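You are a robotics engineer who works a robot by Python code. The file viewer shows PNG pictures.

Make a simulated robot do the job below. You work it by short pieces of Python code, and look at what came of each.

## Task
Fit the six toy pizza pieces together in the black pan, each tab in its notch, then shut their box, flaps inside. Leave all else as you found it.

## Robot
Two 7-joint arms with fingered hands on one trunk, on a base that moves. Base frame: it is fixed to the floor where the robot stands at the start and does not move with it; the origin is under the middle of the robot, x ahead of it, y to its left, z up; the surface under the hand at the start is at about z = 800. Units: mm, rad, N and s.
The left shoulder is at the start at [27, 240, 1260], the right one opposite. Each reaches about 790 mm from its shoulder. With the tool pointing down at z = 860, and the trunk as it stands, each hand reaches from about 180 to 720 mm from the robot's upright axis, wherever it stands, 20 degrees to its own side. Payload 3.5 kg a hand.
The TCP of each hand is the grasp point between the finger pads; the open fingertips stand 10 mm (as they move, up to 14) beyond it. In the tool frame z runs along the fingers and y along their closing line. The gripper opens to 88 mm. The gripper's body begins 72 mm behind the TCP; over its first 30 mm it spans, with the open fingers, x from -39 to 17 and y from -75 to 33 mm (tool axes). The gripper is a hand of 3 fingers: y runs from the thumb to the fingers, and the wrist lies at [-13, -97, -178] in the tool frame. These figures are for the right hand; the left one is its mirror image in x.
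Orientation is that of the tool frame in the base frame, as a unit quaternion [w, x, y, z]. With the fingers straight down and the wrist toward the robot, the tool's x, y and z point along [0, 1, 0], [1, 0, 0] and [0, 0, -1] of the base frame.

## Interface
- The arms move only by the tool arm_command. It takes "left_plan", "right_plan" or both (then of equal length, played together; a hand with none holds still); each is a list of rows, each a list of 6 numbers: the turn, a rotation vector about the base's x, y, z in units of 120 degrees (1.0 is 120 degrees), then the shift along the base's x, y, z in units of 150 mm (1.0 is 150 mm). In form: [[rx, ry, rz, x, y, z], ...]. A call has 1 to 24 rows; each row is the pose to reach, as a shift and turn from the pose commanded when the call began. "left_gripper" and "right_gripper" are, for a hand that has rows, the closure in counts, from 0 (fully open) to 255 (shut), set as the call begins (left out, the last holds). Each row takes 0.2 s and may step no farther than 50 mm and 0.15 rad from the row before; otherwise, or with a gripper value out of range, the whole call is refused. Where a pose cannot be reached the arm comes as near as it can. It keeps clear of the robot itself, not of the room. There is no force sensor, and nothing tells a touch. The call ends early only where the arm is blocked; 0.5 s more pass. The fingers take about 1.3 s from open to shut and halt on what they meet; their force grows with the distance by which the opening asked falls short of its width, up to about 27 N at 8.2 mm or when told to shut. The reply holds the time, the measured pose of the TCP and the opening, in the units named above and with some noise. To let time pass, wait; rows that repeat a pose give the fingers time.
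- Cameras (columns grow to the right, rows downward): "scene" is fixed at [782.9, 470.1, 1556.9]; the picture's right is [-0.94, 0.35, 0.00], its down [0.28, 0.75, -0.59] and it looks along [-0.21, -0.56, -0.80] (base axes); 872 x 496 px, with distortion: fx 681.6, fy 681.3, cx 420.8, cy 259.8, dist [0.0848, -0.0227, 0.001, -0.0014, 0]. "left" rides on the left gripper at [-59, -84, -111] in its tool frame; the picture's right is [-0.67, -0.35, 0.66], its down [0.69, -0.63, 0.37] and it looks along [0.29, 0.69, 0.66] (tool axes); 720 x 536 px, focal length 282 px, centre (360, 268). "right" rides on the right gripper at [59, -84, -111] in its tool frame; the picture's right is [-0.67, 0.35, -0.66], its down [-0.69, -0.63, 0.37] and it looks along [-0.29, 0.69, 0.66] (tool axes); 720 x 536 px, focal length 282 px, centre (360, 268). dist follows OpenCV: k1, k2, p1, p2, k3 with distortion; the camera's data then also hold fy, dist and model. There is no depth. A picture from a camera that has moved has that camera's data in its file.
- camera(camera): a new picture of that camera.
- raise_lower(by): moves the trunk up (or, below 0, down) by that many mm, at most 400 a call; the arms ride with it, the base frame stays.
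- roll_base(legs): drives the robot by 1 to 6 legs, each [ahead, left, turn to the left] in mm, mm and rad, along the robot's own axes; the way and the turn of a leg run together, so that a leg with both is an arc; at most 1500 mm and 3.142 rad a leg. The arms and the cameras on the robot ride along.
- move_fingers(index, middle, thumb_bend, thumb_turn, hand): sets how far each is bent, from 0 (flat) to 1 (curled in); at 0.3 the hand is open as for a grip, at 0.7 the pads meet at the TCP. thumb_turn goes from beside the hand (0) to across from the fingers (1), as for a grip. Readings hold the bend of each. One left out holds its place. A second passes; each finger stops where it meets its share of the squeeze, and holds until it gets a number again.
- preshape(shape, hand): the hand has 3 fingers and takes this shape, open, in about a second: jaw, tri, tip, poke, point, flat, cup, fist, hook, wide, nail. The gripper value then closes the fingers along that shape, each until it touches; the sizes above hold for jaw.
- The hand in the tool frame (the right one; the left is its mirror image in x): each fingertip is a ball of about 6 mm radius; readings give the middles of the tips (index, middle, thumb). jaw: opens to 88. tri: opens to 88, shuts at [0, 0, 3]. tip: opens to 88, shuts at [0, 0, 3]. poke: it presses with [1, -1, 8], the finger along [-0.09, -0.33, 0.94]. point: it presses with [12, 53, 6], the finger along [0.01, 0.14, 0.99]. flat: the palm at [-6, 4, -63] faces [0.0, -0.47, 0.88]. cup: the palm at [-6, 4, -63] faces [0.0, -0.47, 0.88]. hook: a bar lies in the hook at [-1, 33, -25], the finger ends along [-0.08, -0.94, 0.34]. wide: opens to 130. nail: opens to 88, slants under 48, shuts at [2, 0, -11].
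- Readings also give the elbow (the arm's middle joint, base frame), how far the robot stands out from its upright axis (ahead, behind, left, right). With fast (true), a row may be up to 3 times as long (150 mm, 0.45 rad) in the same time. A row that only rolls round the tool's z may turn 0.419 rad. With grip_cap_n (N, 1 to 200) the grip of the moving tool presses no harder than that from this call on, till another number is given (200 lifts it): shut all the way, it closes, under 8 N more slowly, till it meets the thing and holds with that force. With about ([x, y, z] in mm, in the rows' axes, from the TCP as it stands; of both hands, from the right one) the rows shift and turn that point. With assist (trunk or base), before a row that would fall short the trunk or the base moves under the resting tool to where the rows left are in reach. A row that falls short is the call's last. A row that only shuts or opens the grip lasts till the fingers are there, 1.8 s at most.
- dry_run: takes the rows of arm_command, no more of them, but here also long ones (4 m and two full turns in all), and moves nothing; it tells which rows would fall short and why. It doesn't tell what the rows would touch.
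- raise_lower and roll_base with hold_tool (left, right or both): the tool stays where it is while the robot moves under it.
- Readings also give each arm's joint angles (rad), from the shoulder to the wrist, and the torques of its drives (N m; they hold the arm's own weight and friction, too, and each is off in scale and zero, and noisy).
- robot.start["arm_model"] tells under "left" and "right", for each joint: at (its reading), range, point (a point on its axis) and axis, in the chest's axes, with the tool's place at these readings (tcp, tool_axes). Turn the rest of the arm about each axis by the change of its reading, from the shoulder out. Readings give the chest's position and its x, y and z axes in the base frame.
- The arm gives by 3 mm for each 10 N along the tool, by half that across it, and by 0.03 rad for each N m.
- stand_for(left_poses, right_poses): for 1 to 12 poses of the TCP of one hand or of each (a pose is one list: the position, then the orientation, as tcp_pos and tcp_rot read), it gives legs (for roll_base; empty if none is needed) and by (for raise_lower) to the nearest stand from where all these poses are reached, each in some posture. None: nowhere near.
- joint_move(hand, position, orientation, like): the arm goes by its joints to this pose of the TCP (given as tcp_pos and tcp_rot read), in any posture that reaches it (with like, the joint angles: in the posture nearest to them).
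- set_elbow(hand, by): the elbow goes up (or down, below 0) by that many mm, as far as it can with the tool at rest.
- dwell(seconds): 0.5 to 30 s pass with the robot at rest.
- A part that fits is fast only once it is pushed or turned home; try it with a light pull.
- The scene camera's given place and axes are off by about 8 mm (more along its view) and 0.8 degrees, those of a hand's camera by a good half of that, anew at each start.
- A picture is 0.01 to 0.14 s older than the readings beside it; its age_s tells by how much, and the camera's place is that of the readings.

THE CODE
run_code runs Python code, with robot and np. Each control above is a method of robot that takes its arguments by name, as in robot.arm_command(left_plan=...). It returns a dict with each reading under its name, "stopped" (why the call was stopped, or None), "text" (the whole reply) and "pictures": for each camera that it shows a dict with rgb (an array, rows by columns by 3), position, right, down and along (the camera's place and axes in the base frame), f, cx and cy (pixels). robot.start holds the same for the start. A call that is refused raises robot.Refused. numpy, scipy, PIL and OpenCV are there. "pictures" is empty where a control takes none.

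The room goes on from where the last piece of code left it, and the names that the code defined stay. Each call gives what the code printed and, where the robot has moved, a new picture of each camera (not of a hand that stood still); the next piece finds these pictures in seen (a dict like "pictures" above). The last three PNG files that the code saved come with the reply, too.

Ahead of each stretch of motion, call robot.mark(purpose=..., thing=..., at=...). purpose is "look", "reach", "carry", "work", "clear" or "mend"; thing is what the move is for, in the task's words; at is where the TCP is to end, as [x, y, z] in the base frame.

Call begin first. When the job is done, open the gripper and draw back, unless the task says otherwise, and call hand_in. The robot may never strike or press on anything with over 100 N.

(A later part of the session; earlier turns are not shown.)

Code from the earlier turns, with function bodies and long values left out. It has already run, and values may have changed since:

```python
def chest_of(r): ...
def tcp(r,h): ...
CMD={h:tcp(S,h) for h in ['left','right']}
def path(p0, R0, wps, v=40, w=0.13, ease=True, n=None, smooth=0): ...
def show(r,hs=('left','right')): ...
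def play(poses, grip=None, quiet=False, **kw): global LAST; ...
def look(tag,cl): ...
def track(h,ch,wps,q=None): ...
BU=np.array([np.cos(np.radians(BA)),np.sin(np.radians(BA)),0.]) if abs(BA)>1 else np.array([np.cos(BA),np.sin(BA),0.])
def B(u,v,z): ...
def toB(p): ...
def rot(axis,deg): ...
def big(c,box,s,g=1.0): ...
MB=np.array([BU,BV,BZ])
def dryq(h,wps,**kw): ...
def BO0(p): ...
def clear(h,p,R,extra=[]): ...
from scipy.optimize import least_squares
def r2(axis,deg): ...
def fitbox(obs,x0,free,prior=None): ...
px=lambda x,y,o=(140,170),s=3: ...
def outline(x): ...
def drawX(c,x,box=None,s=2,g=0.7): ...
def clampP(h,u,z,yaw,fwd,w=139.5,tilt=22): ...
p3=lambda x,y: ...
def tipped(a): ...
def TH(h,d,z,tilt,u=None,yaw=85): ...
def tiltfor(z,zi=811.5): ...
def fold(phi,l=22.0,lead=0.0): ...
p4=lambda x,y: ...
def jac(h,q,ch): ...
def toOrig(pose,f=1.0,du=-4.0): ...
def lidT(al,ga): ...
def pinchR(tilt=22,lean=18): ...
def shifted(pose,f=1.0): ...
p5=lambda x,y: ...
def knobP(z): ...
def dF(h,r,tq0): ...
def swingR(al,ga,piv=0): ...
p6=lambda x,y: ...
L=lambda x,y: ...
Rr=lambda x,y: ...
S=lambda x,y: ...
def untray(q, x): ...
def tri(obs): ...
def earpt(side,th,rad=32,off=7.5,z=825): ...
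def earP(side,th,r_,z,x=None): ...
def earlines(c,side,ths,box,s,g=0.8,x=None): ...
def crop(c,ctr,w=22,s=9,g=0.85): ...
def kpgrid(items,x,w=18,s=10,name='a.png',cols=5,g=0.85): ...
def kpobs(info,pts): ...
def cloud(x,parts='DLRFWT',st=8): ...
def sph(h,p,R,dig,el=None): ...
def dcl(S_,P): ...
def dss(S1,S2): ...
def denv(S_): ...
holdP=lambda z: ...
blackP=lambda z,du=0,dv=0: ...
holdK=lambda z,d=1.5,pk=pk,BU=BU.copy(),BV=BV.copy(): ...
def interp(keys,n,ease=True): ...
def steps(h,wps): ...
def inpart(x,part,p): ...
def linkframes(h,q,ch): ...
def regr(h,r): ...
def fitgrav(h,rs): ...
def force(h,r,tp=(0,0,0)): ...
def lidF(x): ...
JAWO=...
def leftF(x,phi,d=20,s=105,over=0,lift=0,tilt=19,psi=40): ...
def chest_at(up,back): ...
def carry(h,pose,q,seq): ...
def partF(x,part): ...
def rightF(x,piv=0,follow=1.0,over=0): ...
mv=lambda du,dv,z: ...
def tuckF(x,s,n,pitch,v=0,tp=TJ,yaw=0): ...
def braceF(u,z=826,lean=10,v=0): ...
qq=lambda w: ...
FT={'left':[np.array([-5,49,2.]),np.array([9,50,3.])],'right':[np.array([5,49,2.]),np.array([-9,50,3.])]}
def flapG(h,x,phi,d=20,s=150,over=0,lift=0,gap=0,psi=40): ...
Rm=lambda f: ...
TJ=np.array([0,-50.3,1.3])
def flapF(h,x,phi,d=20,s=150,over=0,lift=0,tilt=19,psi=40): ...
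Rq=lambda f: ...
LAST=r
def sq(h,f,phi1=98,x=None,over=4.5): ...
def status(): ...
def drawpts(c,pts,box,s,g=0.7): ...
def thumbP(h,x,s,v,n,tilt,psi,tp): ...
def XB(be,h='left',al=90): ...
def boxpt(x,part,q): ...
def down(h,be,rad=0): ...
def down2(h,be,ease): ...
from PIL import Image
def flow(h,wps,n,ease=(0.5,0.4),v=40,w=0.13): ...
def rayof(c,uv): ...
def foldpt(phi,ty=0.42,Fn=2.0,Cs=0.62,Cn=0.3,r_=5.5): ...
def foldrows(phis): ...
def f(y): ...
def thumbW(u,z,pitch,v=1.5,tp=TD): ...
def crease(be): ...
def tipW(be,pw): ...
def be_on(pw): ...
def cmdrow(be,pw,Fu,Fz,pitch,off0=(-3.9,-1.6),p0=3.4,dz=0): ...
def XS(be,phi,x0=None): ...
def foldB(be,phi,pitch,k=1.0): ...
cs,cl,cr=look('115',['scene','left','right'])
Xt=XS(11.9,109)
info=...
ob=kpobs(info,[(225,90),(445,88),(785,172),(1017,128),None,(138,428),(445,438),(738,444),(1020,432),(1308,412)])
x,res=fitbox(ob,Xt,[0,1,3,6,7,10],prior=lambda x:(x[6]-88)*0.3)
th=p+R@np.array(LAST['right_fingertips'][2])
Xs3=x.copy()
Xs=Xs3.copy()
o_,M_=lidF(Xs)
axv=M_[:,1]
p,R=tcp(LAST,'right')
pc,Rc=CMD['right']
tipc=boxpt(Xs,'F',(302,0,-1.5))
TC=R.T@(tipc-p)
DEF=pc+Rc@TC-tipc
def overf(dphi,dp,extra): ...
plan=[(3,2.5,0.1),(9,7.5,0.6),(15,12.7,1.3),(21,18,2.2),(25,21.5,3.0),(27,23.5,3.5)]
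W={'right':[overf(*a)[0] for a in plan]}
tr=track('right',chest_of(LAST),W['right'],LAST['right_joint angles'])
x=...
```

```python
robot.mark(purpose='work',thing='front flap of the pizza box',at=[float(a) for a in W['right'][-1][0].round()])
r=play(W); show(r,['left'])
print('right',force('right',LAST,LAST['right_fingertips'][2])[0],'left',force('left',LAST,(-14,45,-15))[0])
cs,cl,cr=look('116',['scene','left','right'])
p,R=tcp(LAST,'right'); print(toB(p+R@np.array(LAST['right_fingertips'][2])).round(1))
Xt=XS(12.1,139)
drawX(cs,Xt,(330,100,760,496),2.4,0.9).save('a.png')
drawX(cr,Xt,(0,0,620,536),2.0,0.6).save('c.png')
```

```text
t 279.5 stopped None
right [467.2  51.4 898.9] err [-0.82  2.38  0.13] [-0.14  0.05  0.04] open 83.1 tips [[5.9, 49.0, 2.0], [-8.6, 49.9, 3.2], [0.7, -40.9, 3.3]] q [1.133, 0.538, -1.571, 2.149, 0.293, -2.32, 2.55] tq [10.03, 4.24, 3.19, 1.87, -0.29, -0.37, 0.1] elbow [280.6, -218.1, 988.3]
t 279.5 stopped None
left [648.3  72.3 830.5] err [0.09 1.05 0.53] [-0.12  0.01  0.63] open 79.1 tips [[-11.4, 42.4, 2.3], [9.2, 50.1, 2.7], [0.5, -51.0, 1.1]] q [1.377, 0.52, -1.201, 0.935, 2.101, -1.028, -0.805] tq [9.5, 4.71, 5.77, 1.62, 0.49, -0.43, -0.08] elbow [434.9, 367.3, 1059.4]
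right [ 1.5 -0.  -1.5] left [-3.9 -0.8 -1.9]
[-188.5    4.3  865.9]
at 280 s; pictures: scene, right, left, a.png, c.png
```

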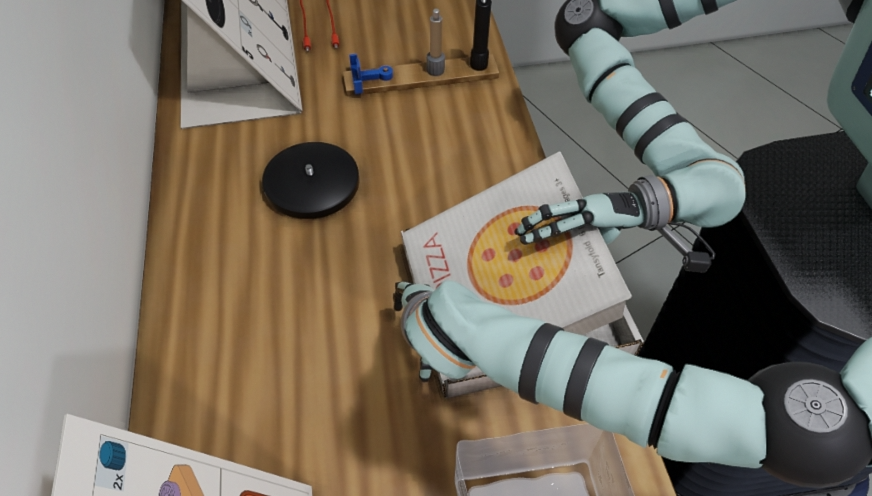

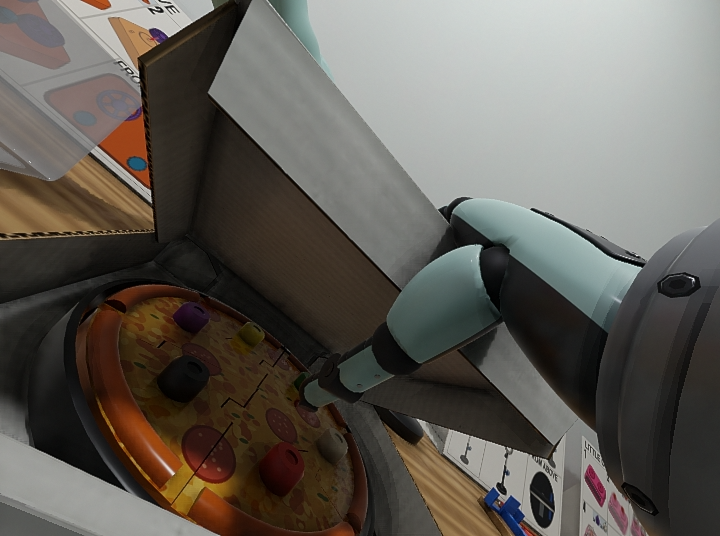

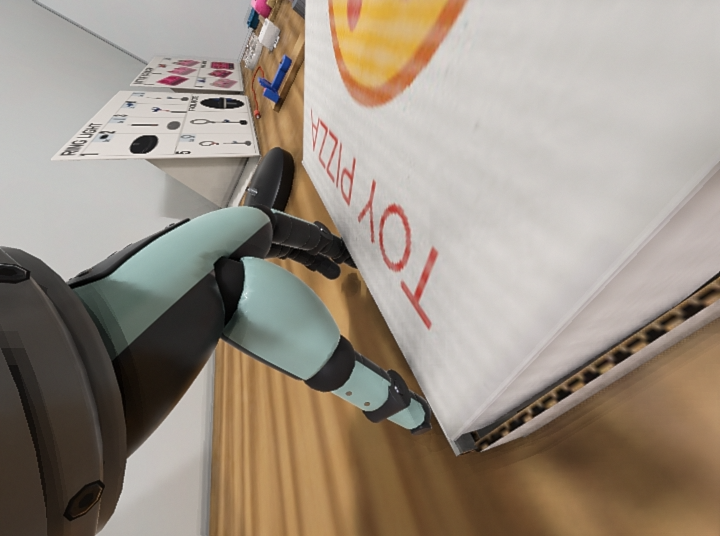

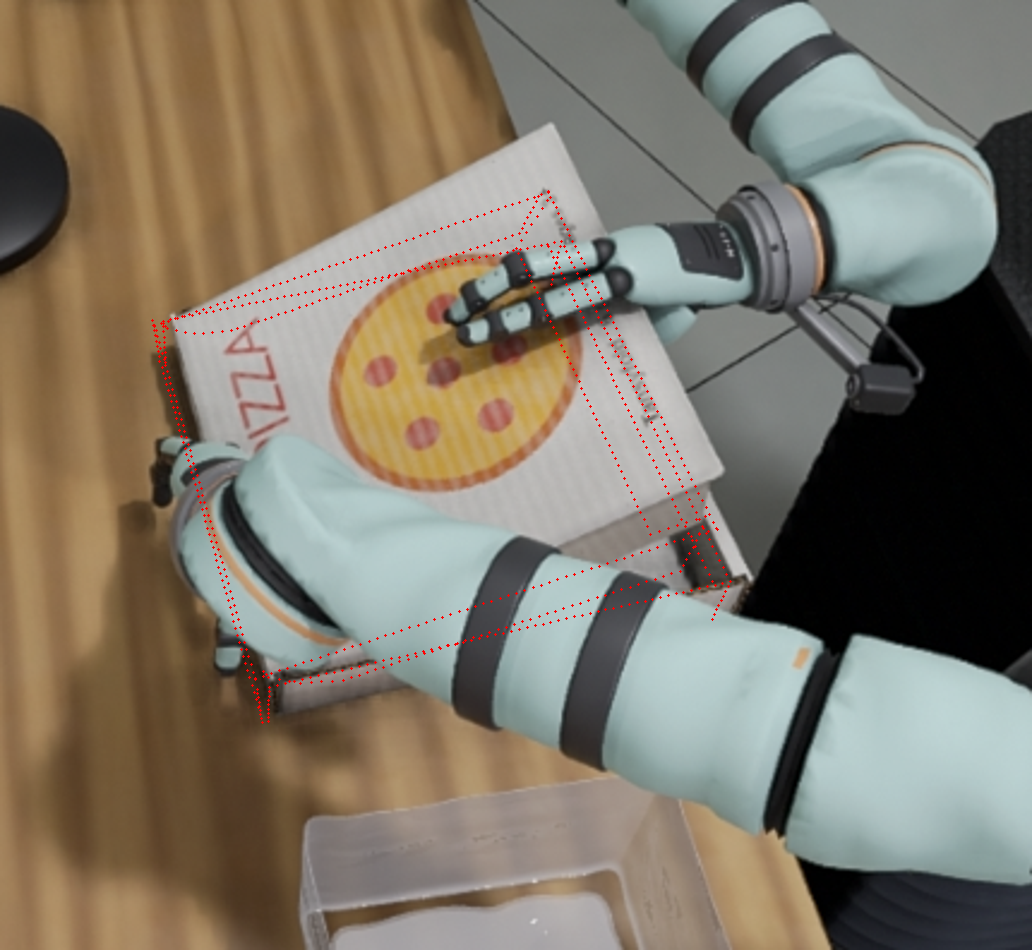

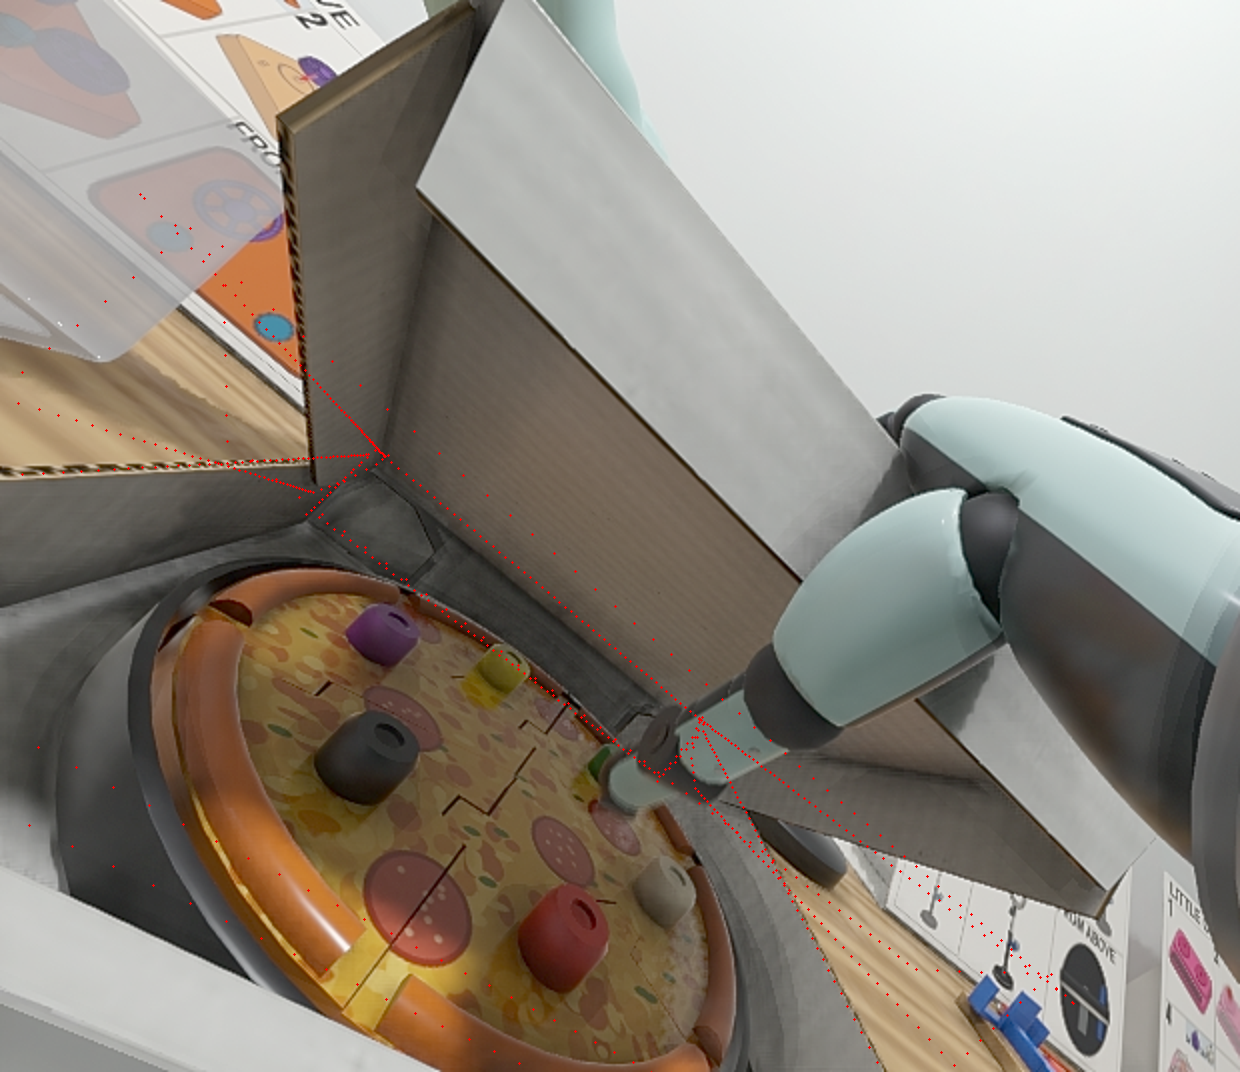

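```python
cs,cl,cr=look('117',['scene','left','right'])
big(cr,(40,260,400,536),3.8,0.55).save('a.png')
Xt=XS(24,85); Xt[0]-=12; Xt[1]-=4
drawX(cr,Xt,(0,0,620,536),2.0,0.6).save('b.png')
drawX(cs,Xt,(380,130,680,420),4,0.8).save('c.png')
```

```text
at 281 s; pictures: a.png, b.png, c.png
```

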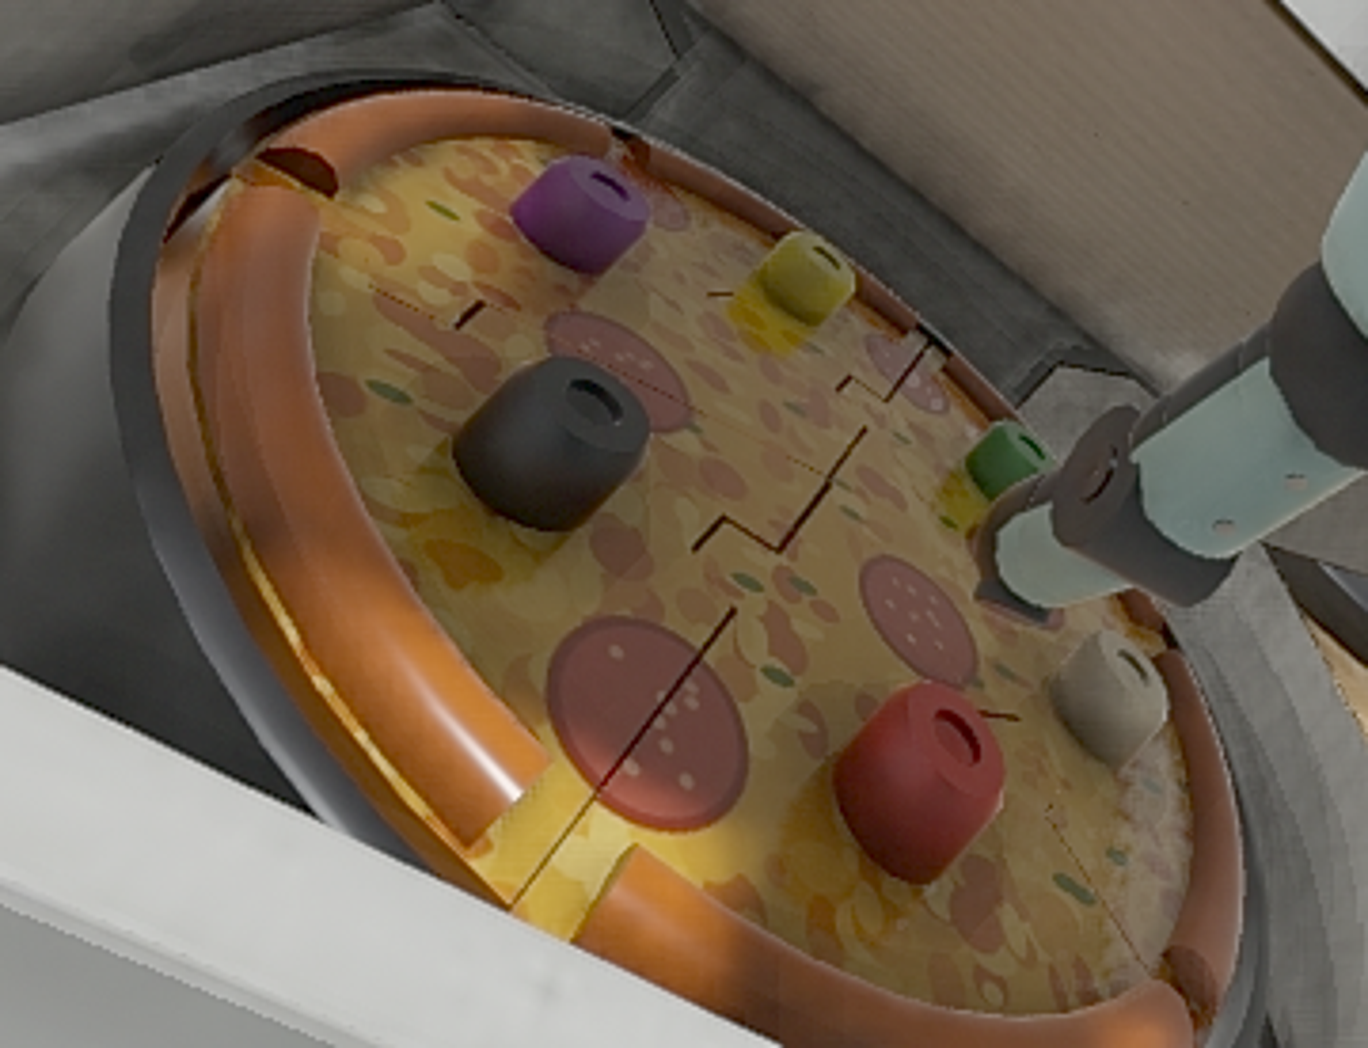

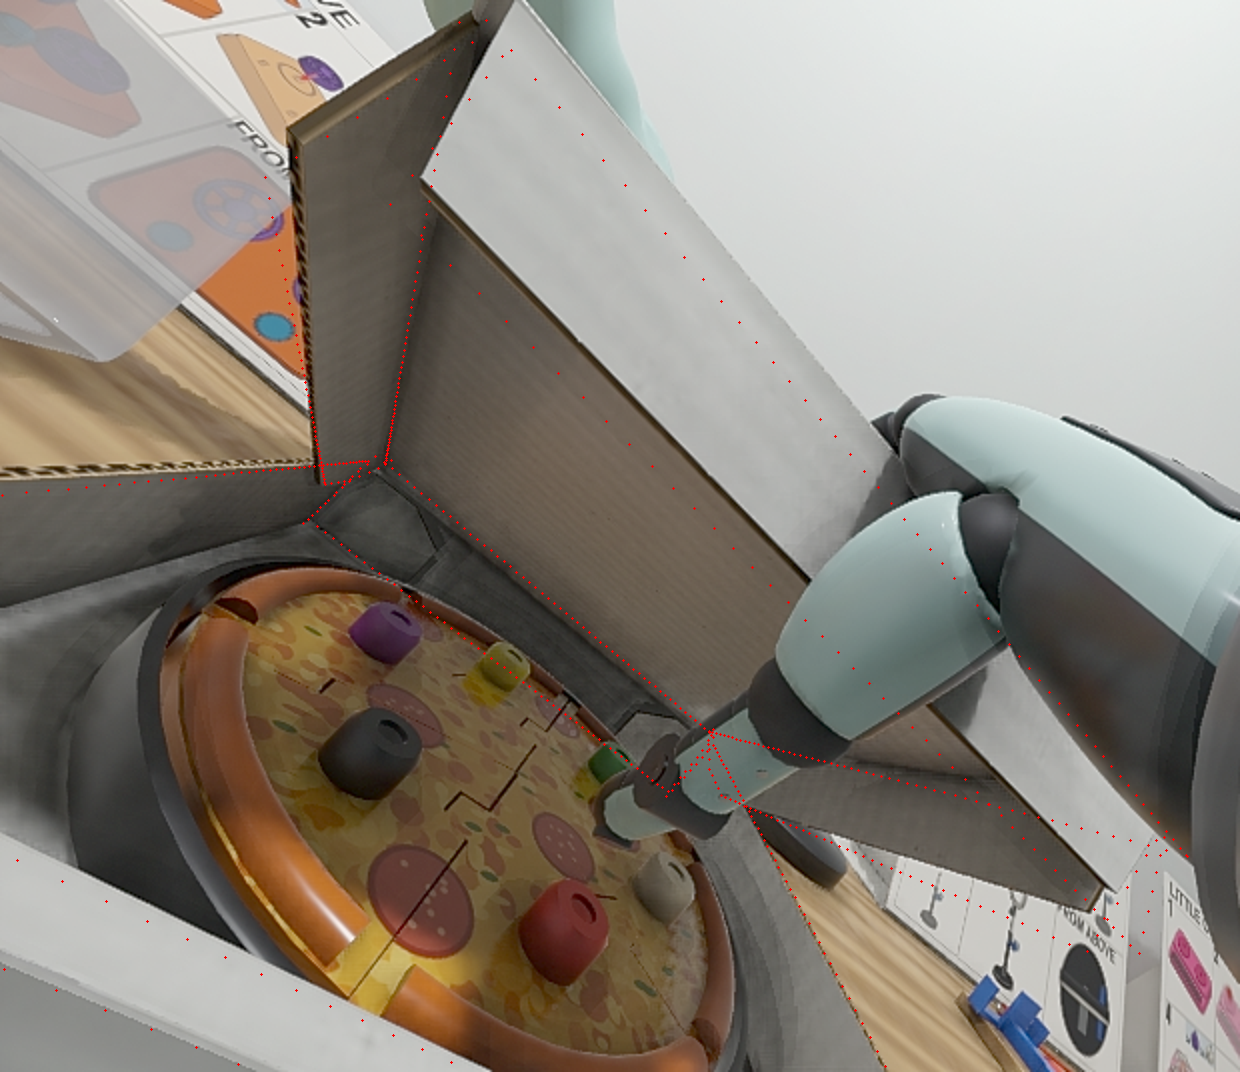

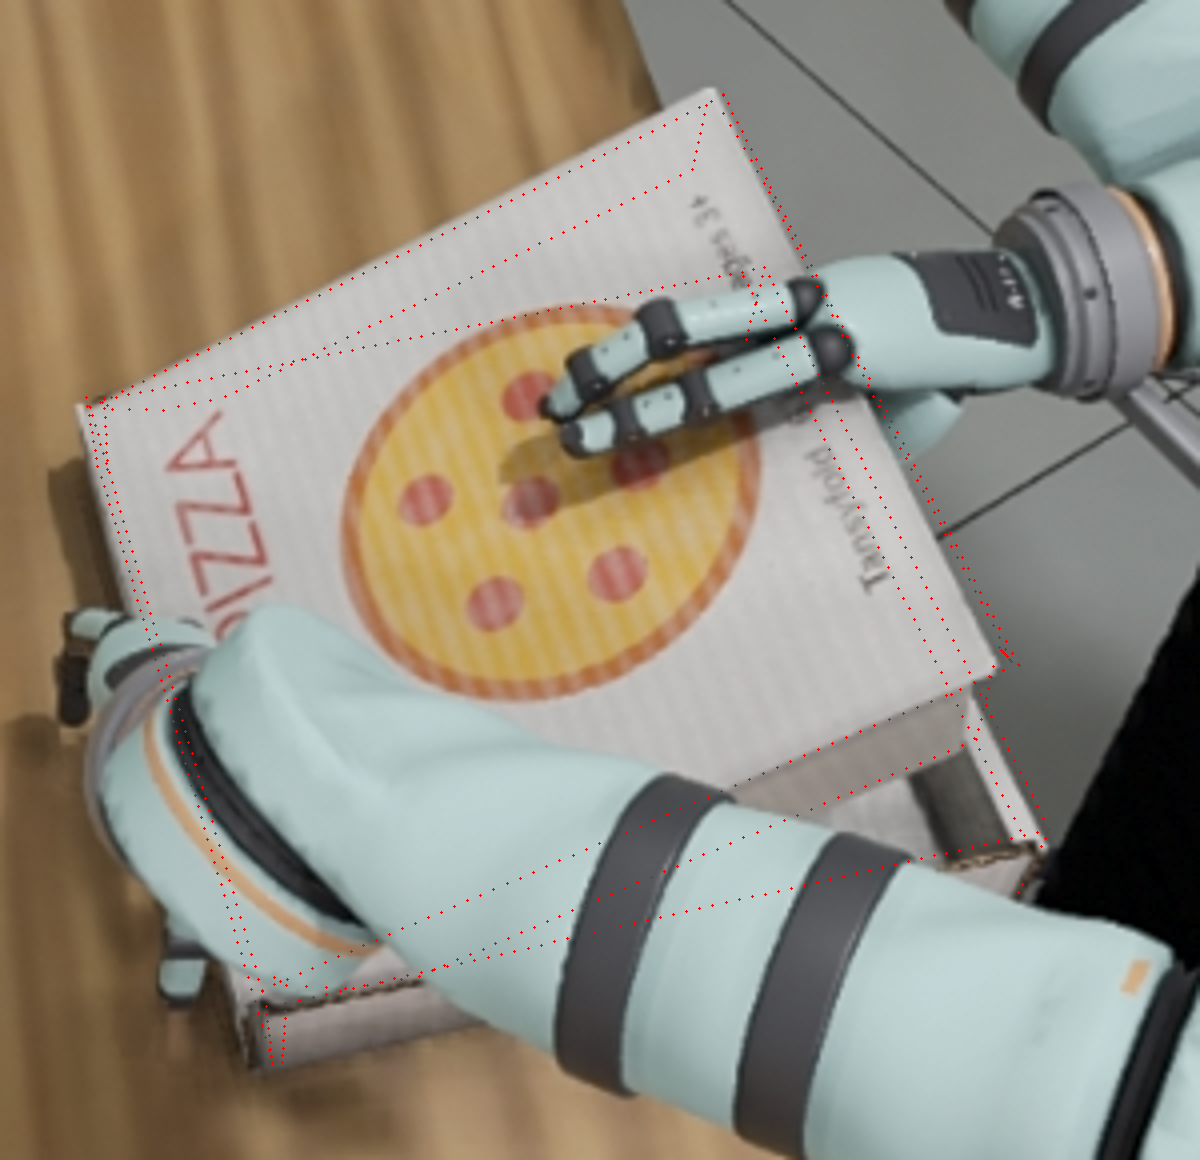

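```python
Xt=XS(24,88); Xt[0]-=10; Xt[1]-=4
info=kpgrid([(cr,'fLt'),(cr,'fRt'),(cr,'sfLm'),(cr,'sfRm'),(cr,'snLm'),(cs,'dLt'),(cs,'dRt'),(cs,'wRt'),(cs,'foL'),(cl,'wRt'),(cl,'wLt'),(cs,'sfLm'),(cs,'wLt'),(cr,'dRt'),(cr,'snRm')],Xt,w=16,s=9,cols=5,g=0.6)
big(cl,(300,100,720,480),3,0.9).save('b.png')
```

```text
at 281 s; pictures: a.png, b.png
```

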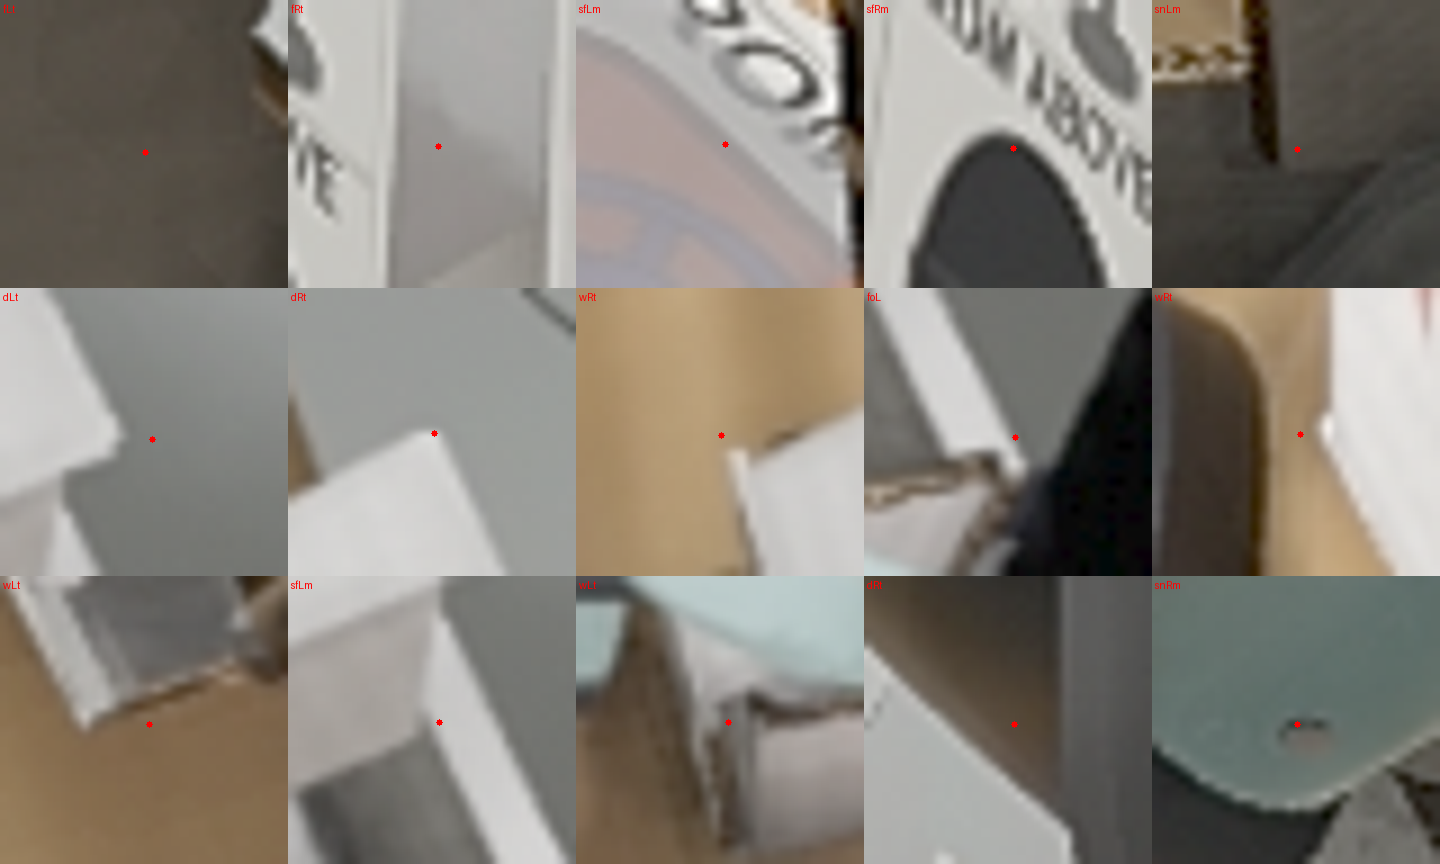

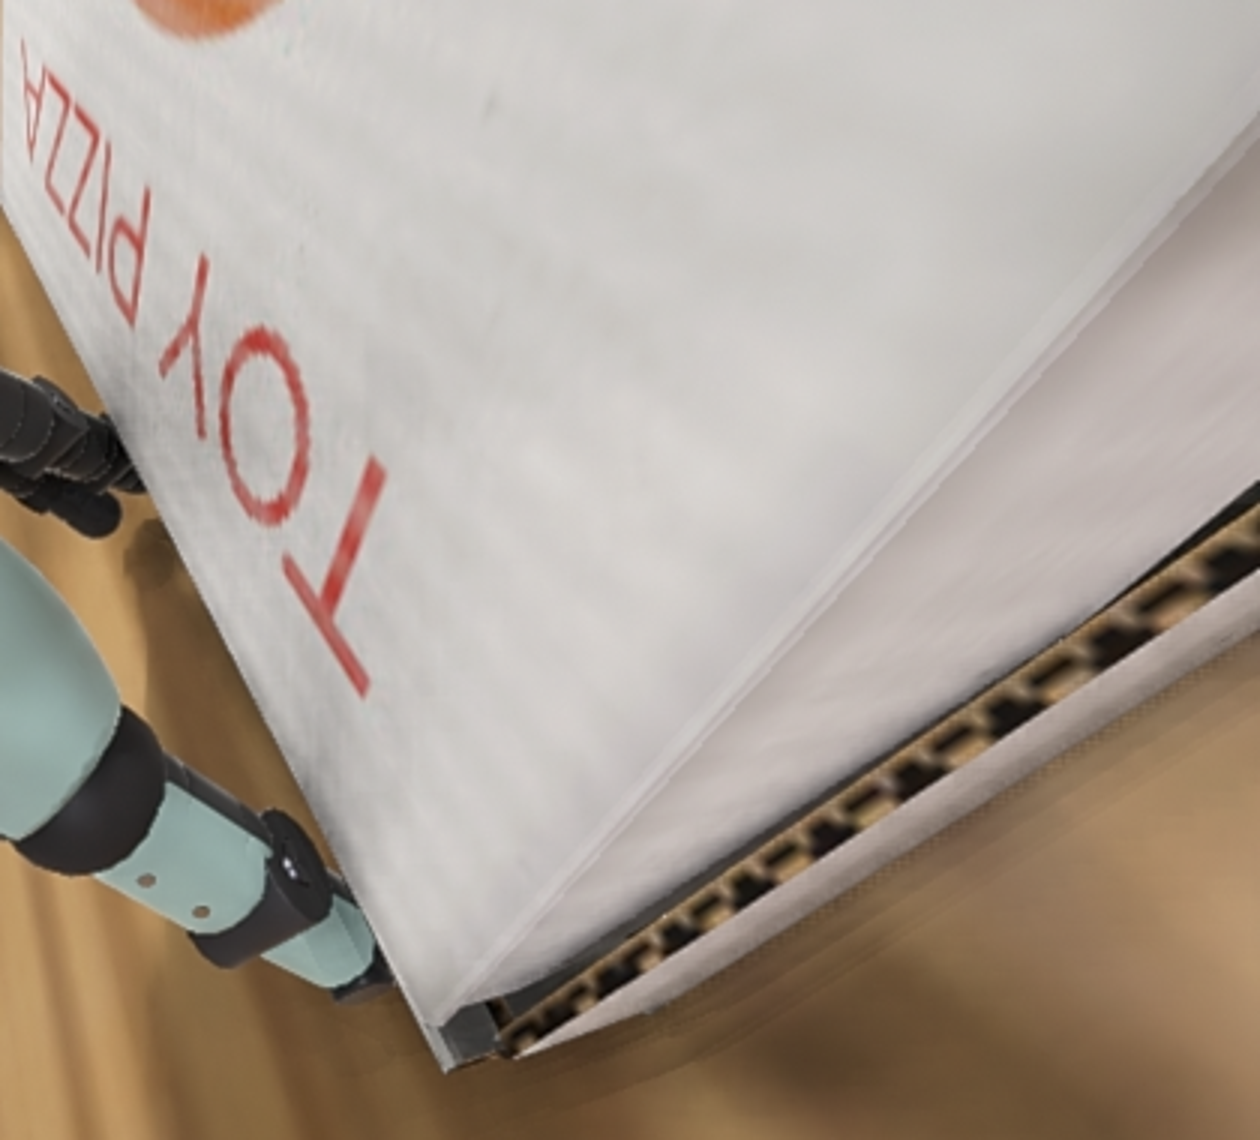

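```python
ob=kpobs(info,[(252,33),None,None,None,(1268,163),(120,443),(436,430),(731,452),(1020,470),(1322,428),(86,730),(420,732),None,None,None])
W_=Image.new('RGB',(1400,700)); W_.paste(big(cr,(520,400,590,470),10,0.6),(0,0)); W_.paste(big(cr,(120,30,190,100),10,0.6),(700,0)); W_.save('a.png')
big(cr,(330,350,460,480),8,0.55).save('b.png')
```

```text
at 281 s; pictures: a.png, b.png
```

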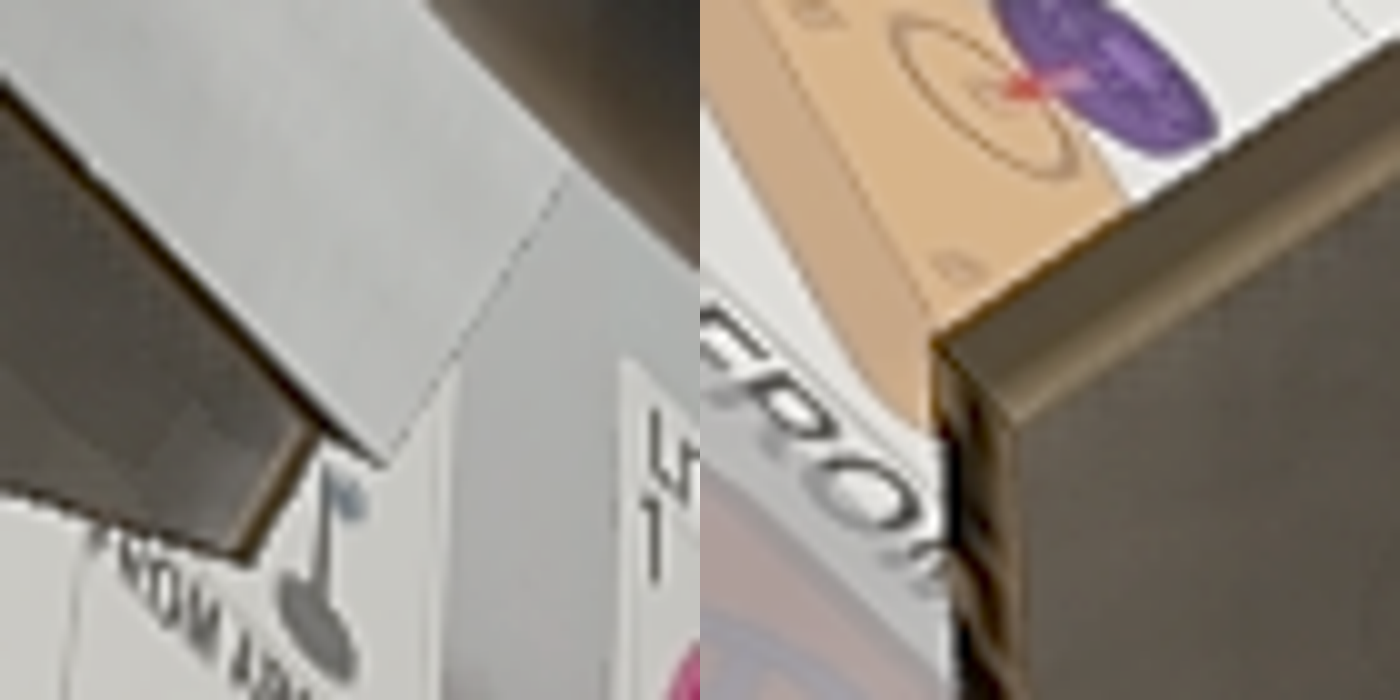

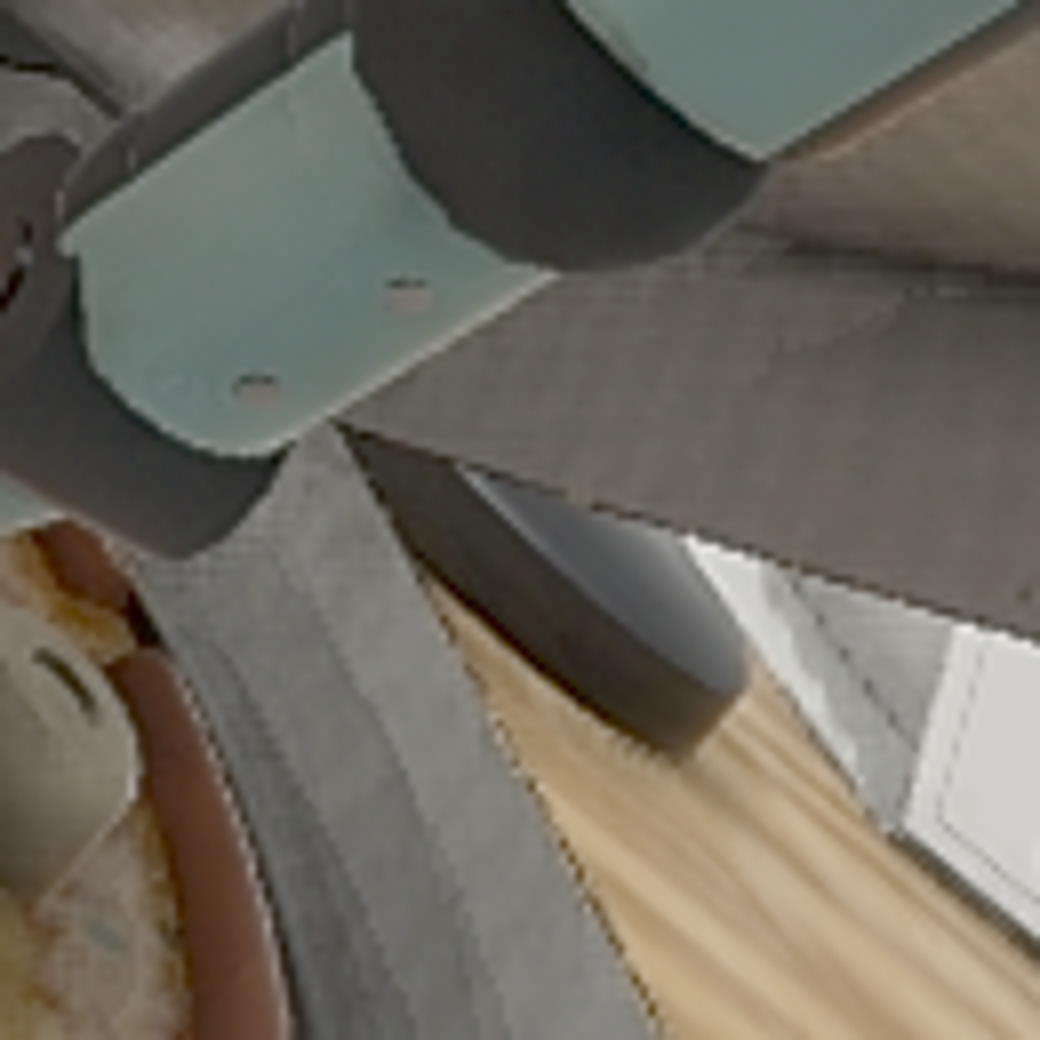

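```python
ob2=ob+[(cr,'fRt',(520+390/10-.45,400+462/10-.45)),(cr,'sfRm',(520+240/10-.45,400+562/10-.45)),(cr,'sfLm',(120+(975-700)/10-.45,30+382/10-.45))]
x,res=fitbox(ob2,Xt,[0,1,3,6,7,8,9,10],prior=lambda x:(x[6]-86)*0.3); print(res.round(1), 'beta',180-x[6]-x[7])
Xs4=x.copy(); o_,M_=lidF(x); p,R=tcp(LAST,'right')
print('tip out',toB(boxpt(x,'F',(302,0,-1.5))).round(1),'crease',toB(boxpt(x,'D',(271,0,0))).round(1),'wall edge',toB(boxpt(x,'T',(-235,0,39))).round(1),'hinge',toB(boxpt(x,'W',(43,0,1.8))).round(1))
print('tip in tool',(R.T@(boxpt(x,'F',(302,0,-1.5))-p)).round(1),'crease in tool',(R.T@(boxpt(x,'D',(271,0,0))-p)).round(1),[(M_.T@(p+R@f-o_)).round(1) for f in FT['right']])
print(dcl(sph('right',p,R,JAWO),cloud(x,'DFT',2)))
for uv in ((0,838),(250,955),(490,1071)):
    a,d=rayof(cr,(uv[0]/2,uv[1]/2)); t=(842.6-a[2])/d[2]; print(toB(a+t*d).round(1),inpart(x,'T',a+t*d))
drawX(cr,x,(0,0,620,536),2.0,0.6).save('b.png')
# pan
Lp=[(400,78),(280,92),(170,150),(120,260),(112,380),(150,540),(220,690),(300,810),(1245,820),(1258,960)]
rays=[rayof(cr,(40+(x_+.5)/3.8-.5,260+(y_+.5)/3.8-.5)) for x_,y_ in Lp]
s=least_squares(lambda y:[np.hypot(*(toB(a+(821.8-a[2])/d[2]*d)[:2]-y[:2]))-99.8 for a,d in rays],[-125,0]); print(s.x.round(1),np.round(s.fun,1),inpart(x,'T',B(*s.x,822)))
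```

```text
{'du': -15.6, 'dv': 0.8, 'dz': 0.0, 'yaw': -0.7, 'tilt': 0.0, 'roll': 0.0, 'alpha': 80.9, 'gamma': 72.9, 'phiL': 84.4, 'phiR': 86.2, 'phiF': 97.2} rms 1.69
[ 0.1  0.2  5.5 -3.4  0.5  0.4  0.1 -1.2 -0.1 -2.   1.2 -0.  -1.  -0.7 -0.3  3.2  0.1 -0.4 -0.1  2.6 -0.3  0.4  0.6 -0.7 -1.5] beta 26.117379394161645
tip out [-221.7    3.2  917. ] crease [-210.2    3.   945.8] wall edge [-250.6    3.5  841.5] hinge [ -6.3   0.7 843.8]
tip in tool [ -0.4 -24.2 -55.3] crease in tool [ -0.2   5.1 -65.5] [array([151.5,   5.1,  25. ]), array([150.2,  -8.9,  25.6])]
{'D': -2, 'F': -2, 'T': 38}
[-243.3   72.8  842.6] [-228.6   69.4   40.1]
[-243.    48.1  842.6] [-227.9   44.7   40.1]
[-242.9   16.2  842.6] [-227.5   12.8   40.1]
[-130.1    2. ] [-3.7 -2.3 -0.3 -0.3 -0.   0.2  0.5  0.8 -3.2 -2.9] [-114.5   -0.1   19.5]
at 281 s; pictures: b.png
```

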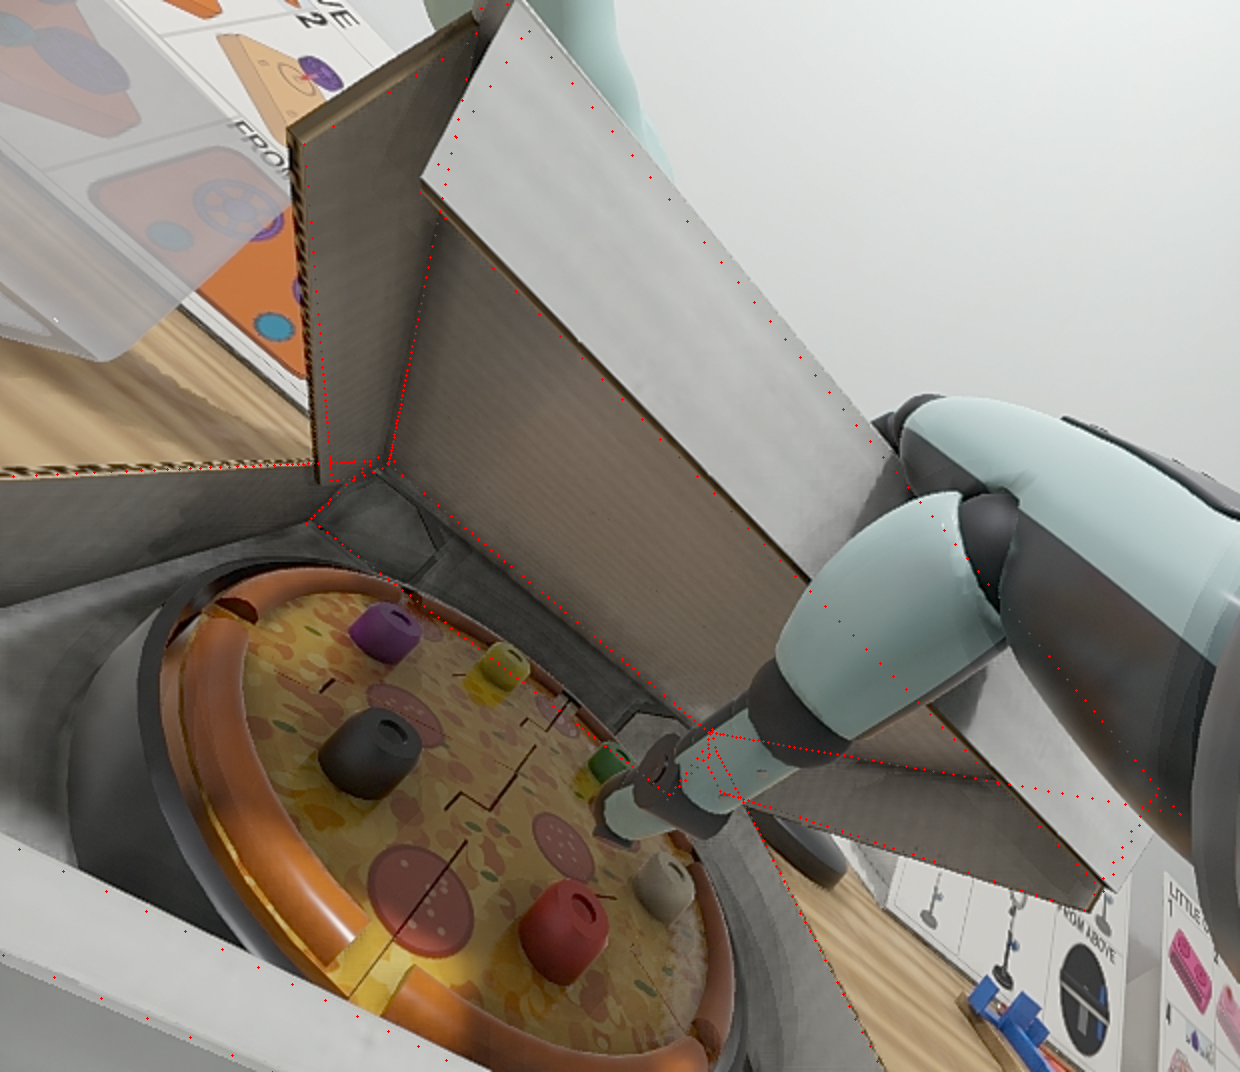

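```python
Xs=Xs4.copy(); TF=np.array([-1.4,49.45,2.6]); p,R=tcp(LAST,'right'); pc,Rc=CMD['right']; o_,M_=lidF(Xs)
print((M_.T@(p+R@TF-o_)).round(1),(M_.T@(pc+Rc@TF-o_)).round(1))
def fingP(be,s,n,pitch,x0=None,v=-3.5,du=0):
    x=XS(be,93,x0); o,M=lidF(x); c=toB(o+M@np.array([s,v,n])); return thumbW(c[0]+du,c[2],pitch,c[1],TF)
plan=[(26.1,155,19.5,47.3),(26.1,161,11,42.5),(25.5,163.5,6,35.5),(23.5,164,5.5,28),(20.3,164,5.5,20.5),(16.5,164.5,5.5,14),(12.7,164.5,5.5,9.5),(10,165,5.5,7.5),(9,165,5.5,7)]
W={'right':[fingP(*a) for a in plan]}
W['left']=path(*CMD['left'],[braceF(40,828,10,45)],n=len(plan))
tr=track('right',chest_of(LAST),W['right'],LAST['right_joint angles'])
for a,P,t in zip(plan,W['right'],tr):
    x=XS(a[0],90); S_=sph('right',P[0],P[1],JAWO,t[2]); Sth=[S_[i] for i in (2,7,8,10)]
    print(a,t[:2],'thumb',toB(P[0]+P[1]@TJ).round(1),dcl(Sth,cloud(x,'FT',3)),'rest',dcl(S_[5:7]+S_[9:10]+S_[11:],cloud(x,'DF',3)),'crease in tool',(P[1].T@(boxpt(x,'D',(271,0,0))-P[0])).round())
print([steps(h,W[h]) for h in W],dryq('right',W['right']),dryq('left',W['left']))
```

```text
[150.8  -1.3  25.3] [149.7  -3.6  25.7]
(26.1, 155, 19.5, 47.3) (np.float64(0.001), array([ 1.12,  0.54, -1.56,  2.16,  0.32, -2.33,  2.54])) thumb [-204.7    1.2  858.7] {'F': 3, 'T': 31} rest {'D': -5, 'F': -5} crease in tool [  2.  10. -62.]
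(26.1, 161, 11, 42.5) (np.float64(0.0), array([ 1.09,  0.54, -1.51,  2.21,  0.4 , -2.35,  2.5 ])) thumb [-219.7    1.4  859.7] {'F': 11, 'T': 24} rest {'D': -4, 'F': -4} crease in tool [  2.  15. -56.]
(25.5, 163.5, 6, 35.5) (np.float64(0.001), array([ 1.06,  0.54, -1.42,  2.26,  0.54, -2.36,  2.45])) thumb [-232.5    1.6  864.4] {'F': 17, 'T': 20} rest {'D': 2, 'F': 2} crease in tool [  2.  13. -51.]
(23.5, 164, 5.5, 28) (np.float64(0.001), array([ 1.04,  0.53, -1.31,  2.29,  0.71, -2.38,  2.4 ])) thumb [-242.4    1.7  870.2] {'F': 21, 'T': 23} rest {'D': 11, 'F': 11} crease in tool [  2.   5. -44.]
(20.3, 164, 5.5, 20.5) (np.float64(0.001), array([ 1.01,  0.51, -1.21,  2.29,  0.88, -2.41,  2.36])) thumb [-251.4    1.8  873.8] {'F': 20, 'T': 27} rest {'D': 23, 'F': 23} crease in tool [  2.  -3. -35.]
(16.5, 164.5, 5.5, 14) (np.float64(0.0), array([ 0.99,  0.5 , -1.13,  2.28,  1.02, -2.43,  2.34])) thumb [-259.     1.9  874.7] {'F': 20, 'T': 28} rest {'D': 29, 'F': 34} crease in tool [  2.  -8. -25.]
(12.7, 164.5, 5.5, 9.5) (np.float64(0.0), array([ 0.98,  0.49, -1.1 ,  2.26,  1.11, -2.44,  2.33])) thumb [-263.7    2.   871.9] {'F': 23, 'T': 26} rest {'D': 31, 'F': 43} crease in tool [  2. -11. -16.]
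(10, 165, 5.5, 7.5) (np.float64(0.001), array([ 0.97,  0.49, -1.09,  2.25,  1.13, -2.43,  2.33])) thumb [-266.6    2.   867.9] {'F': 26, 'T': 24} rest {'D': 32, 'F': 48} crease in tool [  2. -12. -11.]
(9, 165, 5.5, 7) (np.float64(0.0), array([ 0.97,  0.49, -1.09,  2.25,  1.13, -2.42,  2.32])) thumb [-267.3    2.   866. ] {'F': 27, 'T': 22} rest {'D': 32, 'F': 50} crease in tool [  2. -13.  -9.]
[(np.float64(12.0), np.float64(0.131)), (np.float64(3.3), np.float64(0.0))] every row is in reach every row is in reach
at 281 s; pictures: scene, left
```

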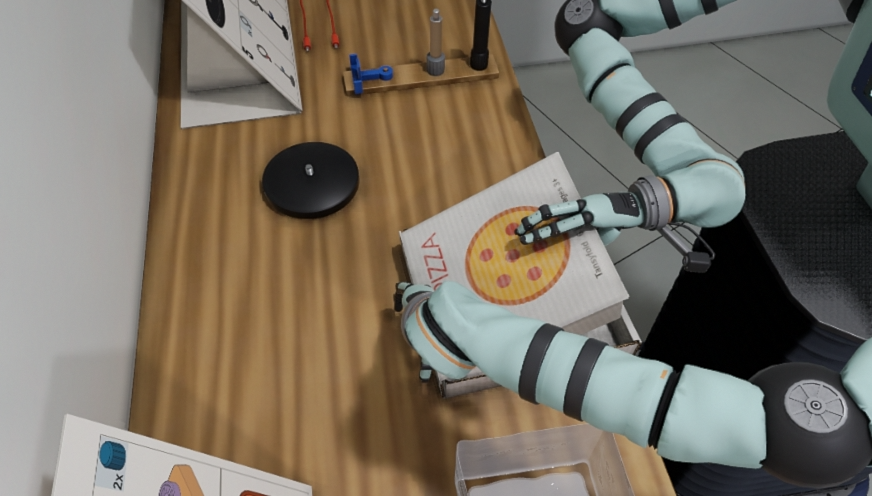

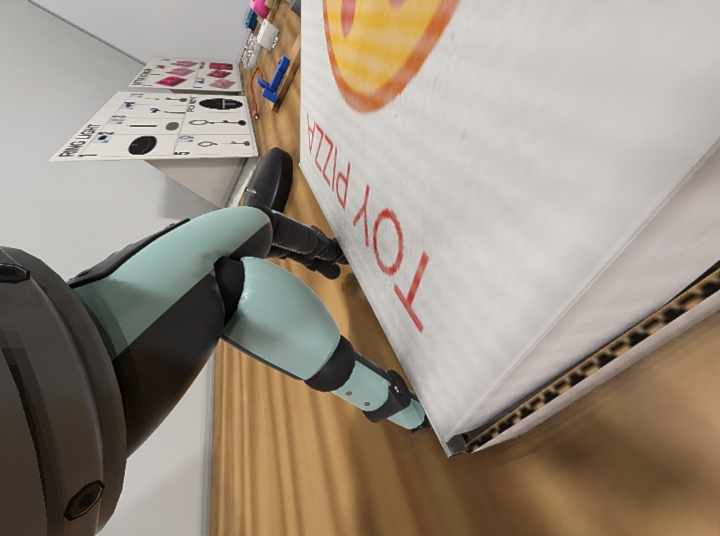

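```python
plan=[(26.1,155.5,20.5,47),(26.1,161.5,12,42),(25.5,163.5,6,35.3),(23.5,164,5.5,28),(20.3,164,5.5,20.5),(16.5,164.5,5.5,14),(12.7,164.5,5.5,9.5),(10,165,5.5,7.5),(9,165,5.5,7)]
W={'right':[fingP(*a) for a in plan]}
robot.mark(purpose='work',thing='lid of the pizza box',at=[float(a) for a in W['right'][-1][0].round()])
r=play(W); show(r,['left'])
print('right',force('right',LAST,TF)[0],'left',force('left',LAST,(-14,50,-15))[0])
cs,cl,cr=look('118',['scene','left','right'])
Xt=XS(9.3,93)
drawX(cs,Xt,(380,130,680,420),3.5,0.8).save('a.png')
drawX(cl,Xt,(200,100,720,536),1.6).save('b.png')
drawX(cr,Xt,(0,60,560,536),2.2,0.6).save('c.png')
```

```text
t 282.9 stopped None
right [413.7  58.3 872.3] err [-0.32  2.05 -1.08] [ 0.06 -0.24  0.02] open 85.3 tips [[5.9, 48.8, 1.6], [-8.7, 51.6, 3.4], [-0.5, -50.6, 1.1]] q [0.949, 0.475, -1.075, 2.257, 1.126, -2.44, 2.314] tq [8.46, 3.08, 2.24, 2.36, -0.05, -0.01, 0.11] elbow [256.2, -209.7, 953.1]
t 282.9 stopped None
left [648.5  72.3 829. ] err [ 0.29  1.05 -0.97] [ 0.02 -0.12  0.17] open 83.0 tips [[-5.0, 49.2, 2.0], [9.2, 50.1, 2.7], [0.5, -51.0, 1.1]] q [1.374, 0.518, -1.201, 0.93, 2.101, -1.031, -0.813] tq [10.66, 6.61, 6.55, 1.16, 0.22, 0.16, -0.01] elbow [433.8, 367.0, 1062.5]
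right [-0.2  0.2 -1.8] left [-0.  -0.4 -0.2]
at 283 s; pictures: scene, right, a.png, b.png, c.png
```

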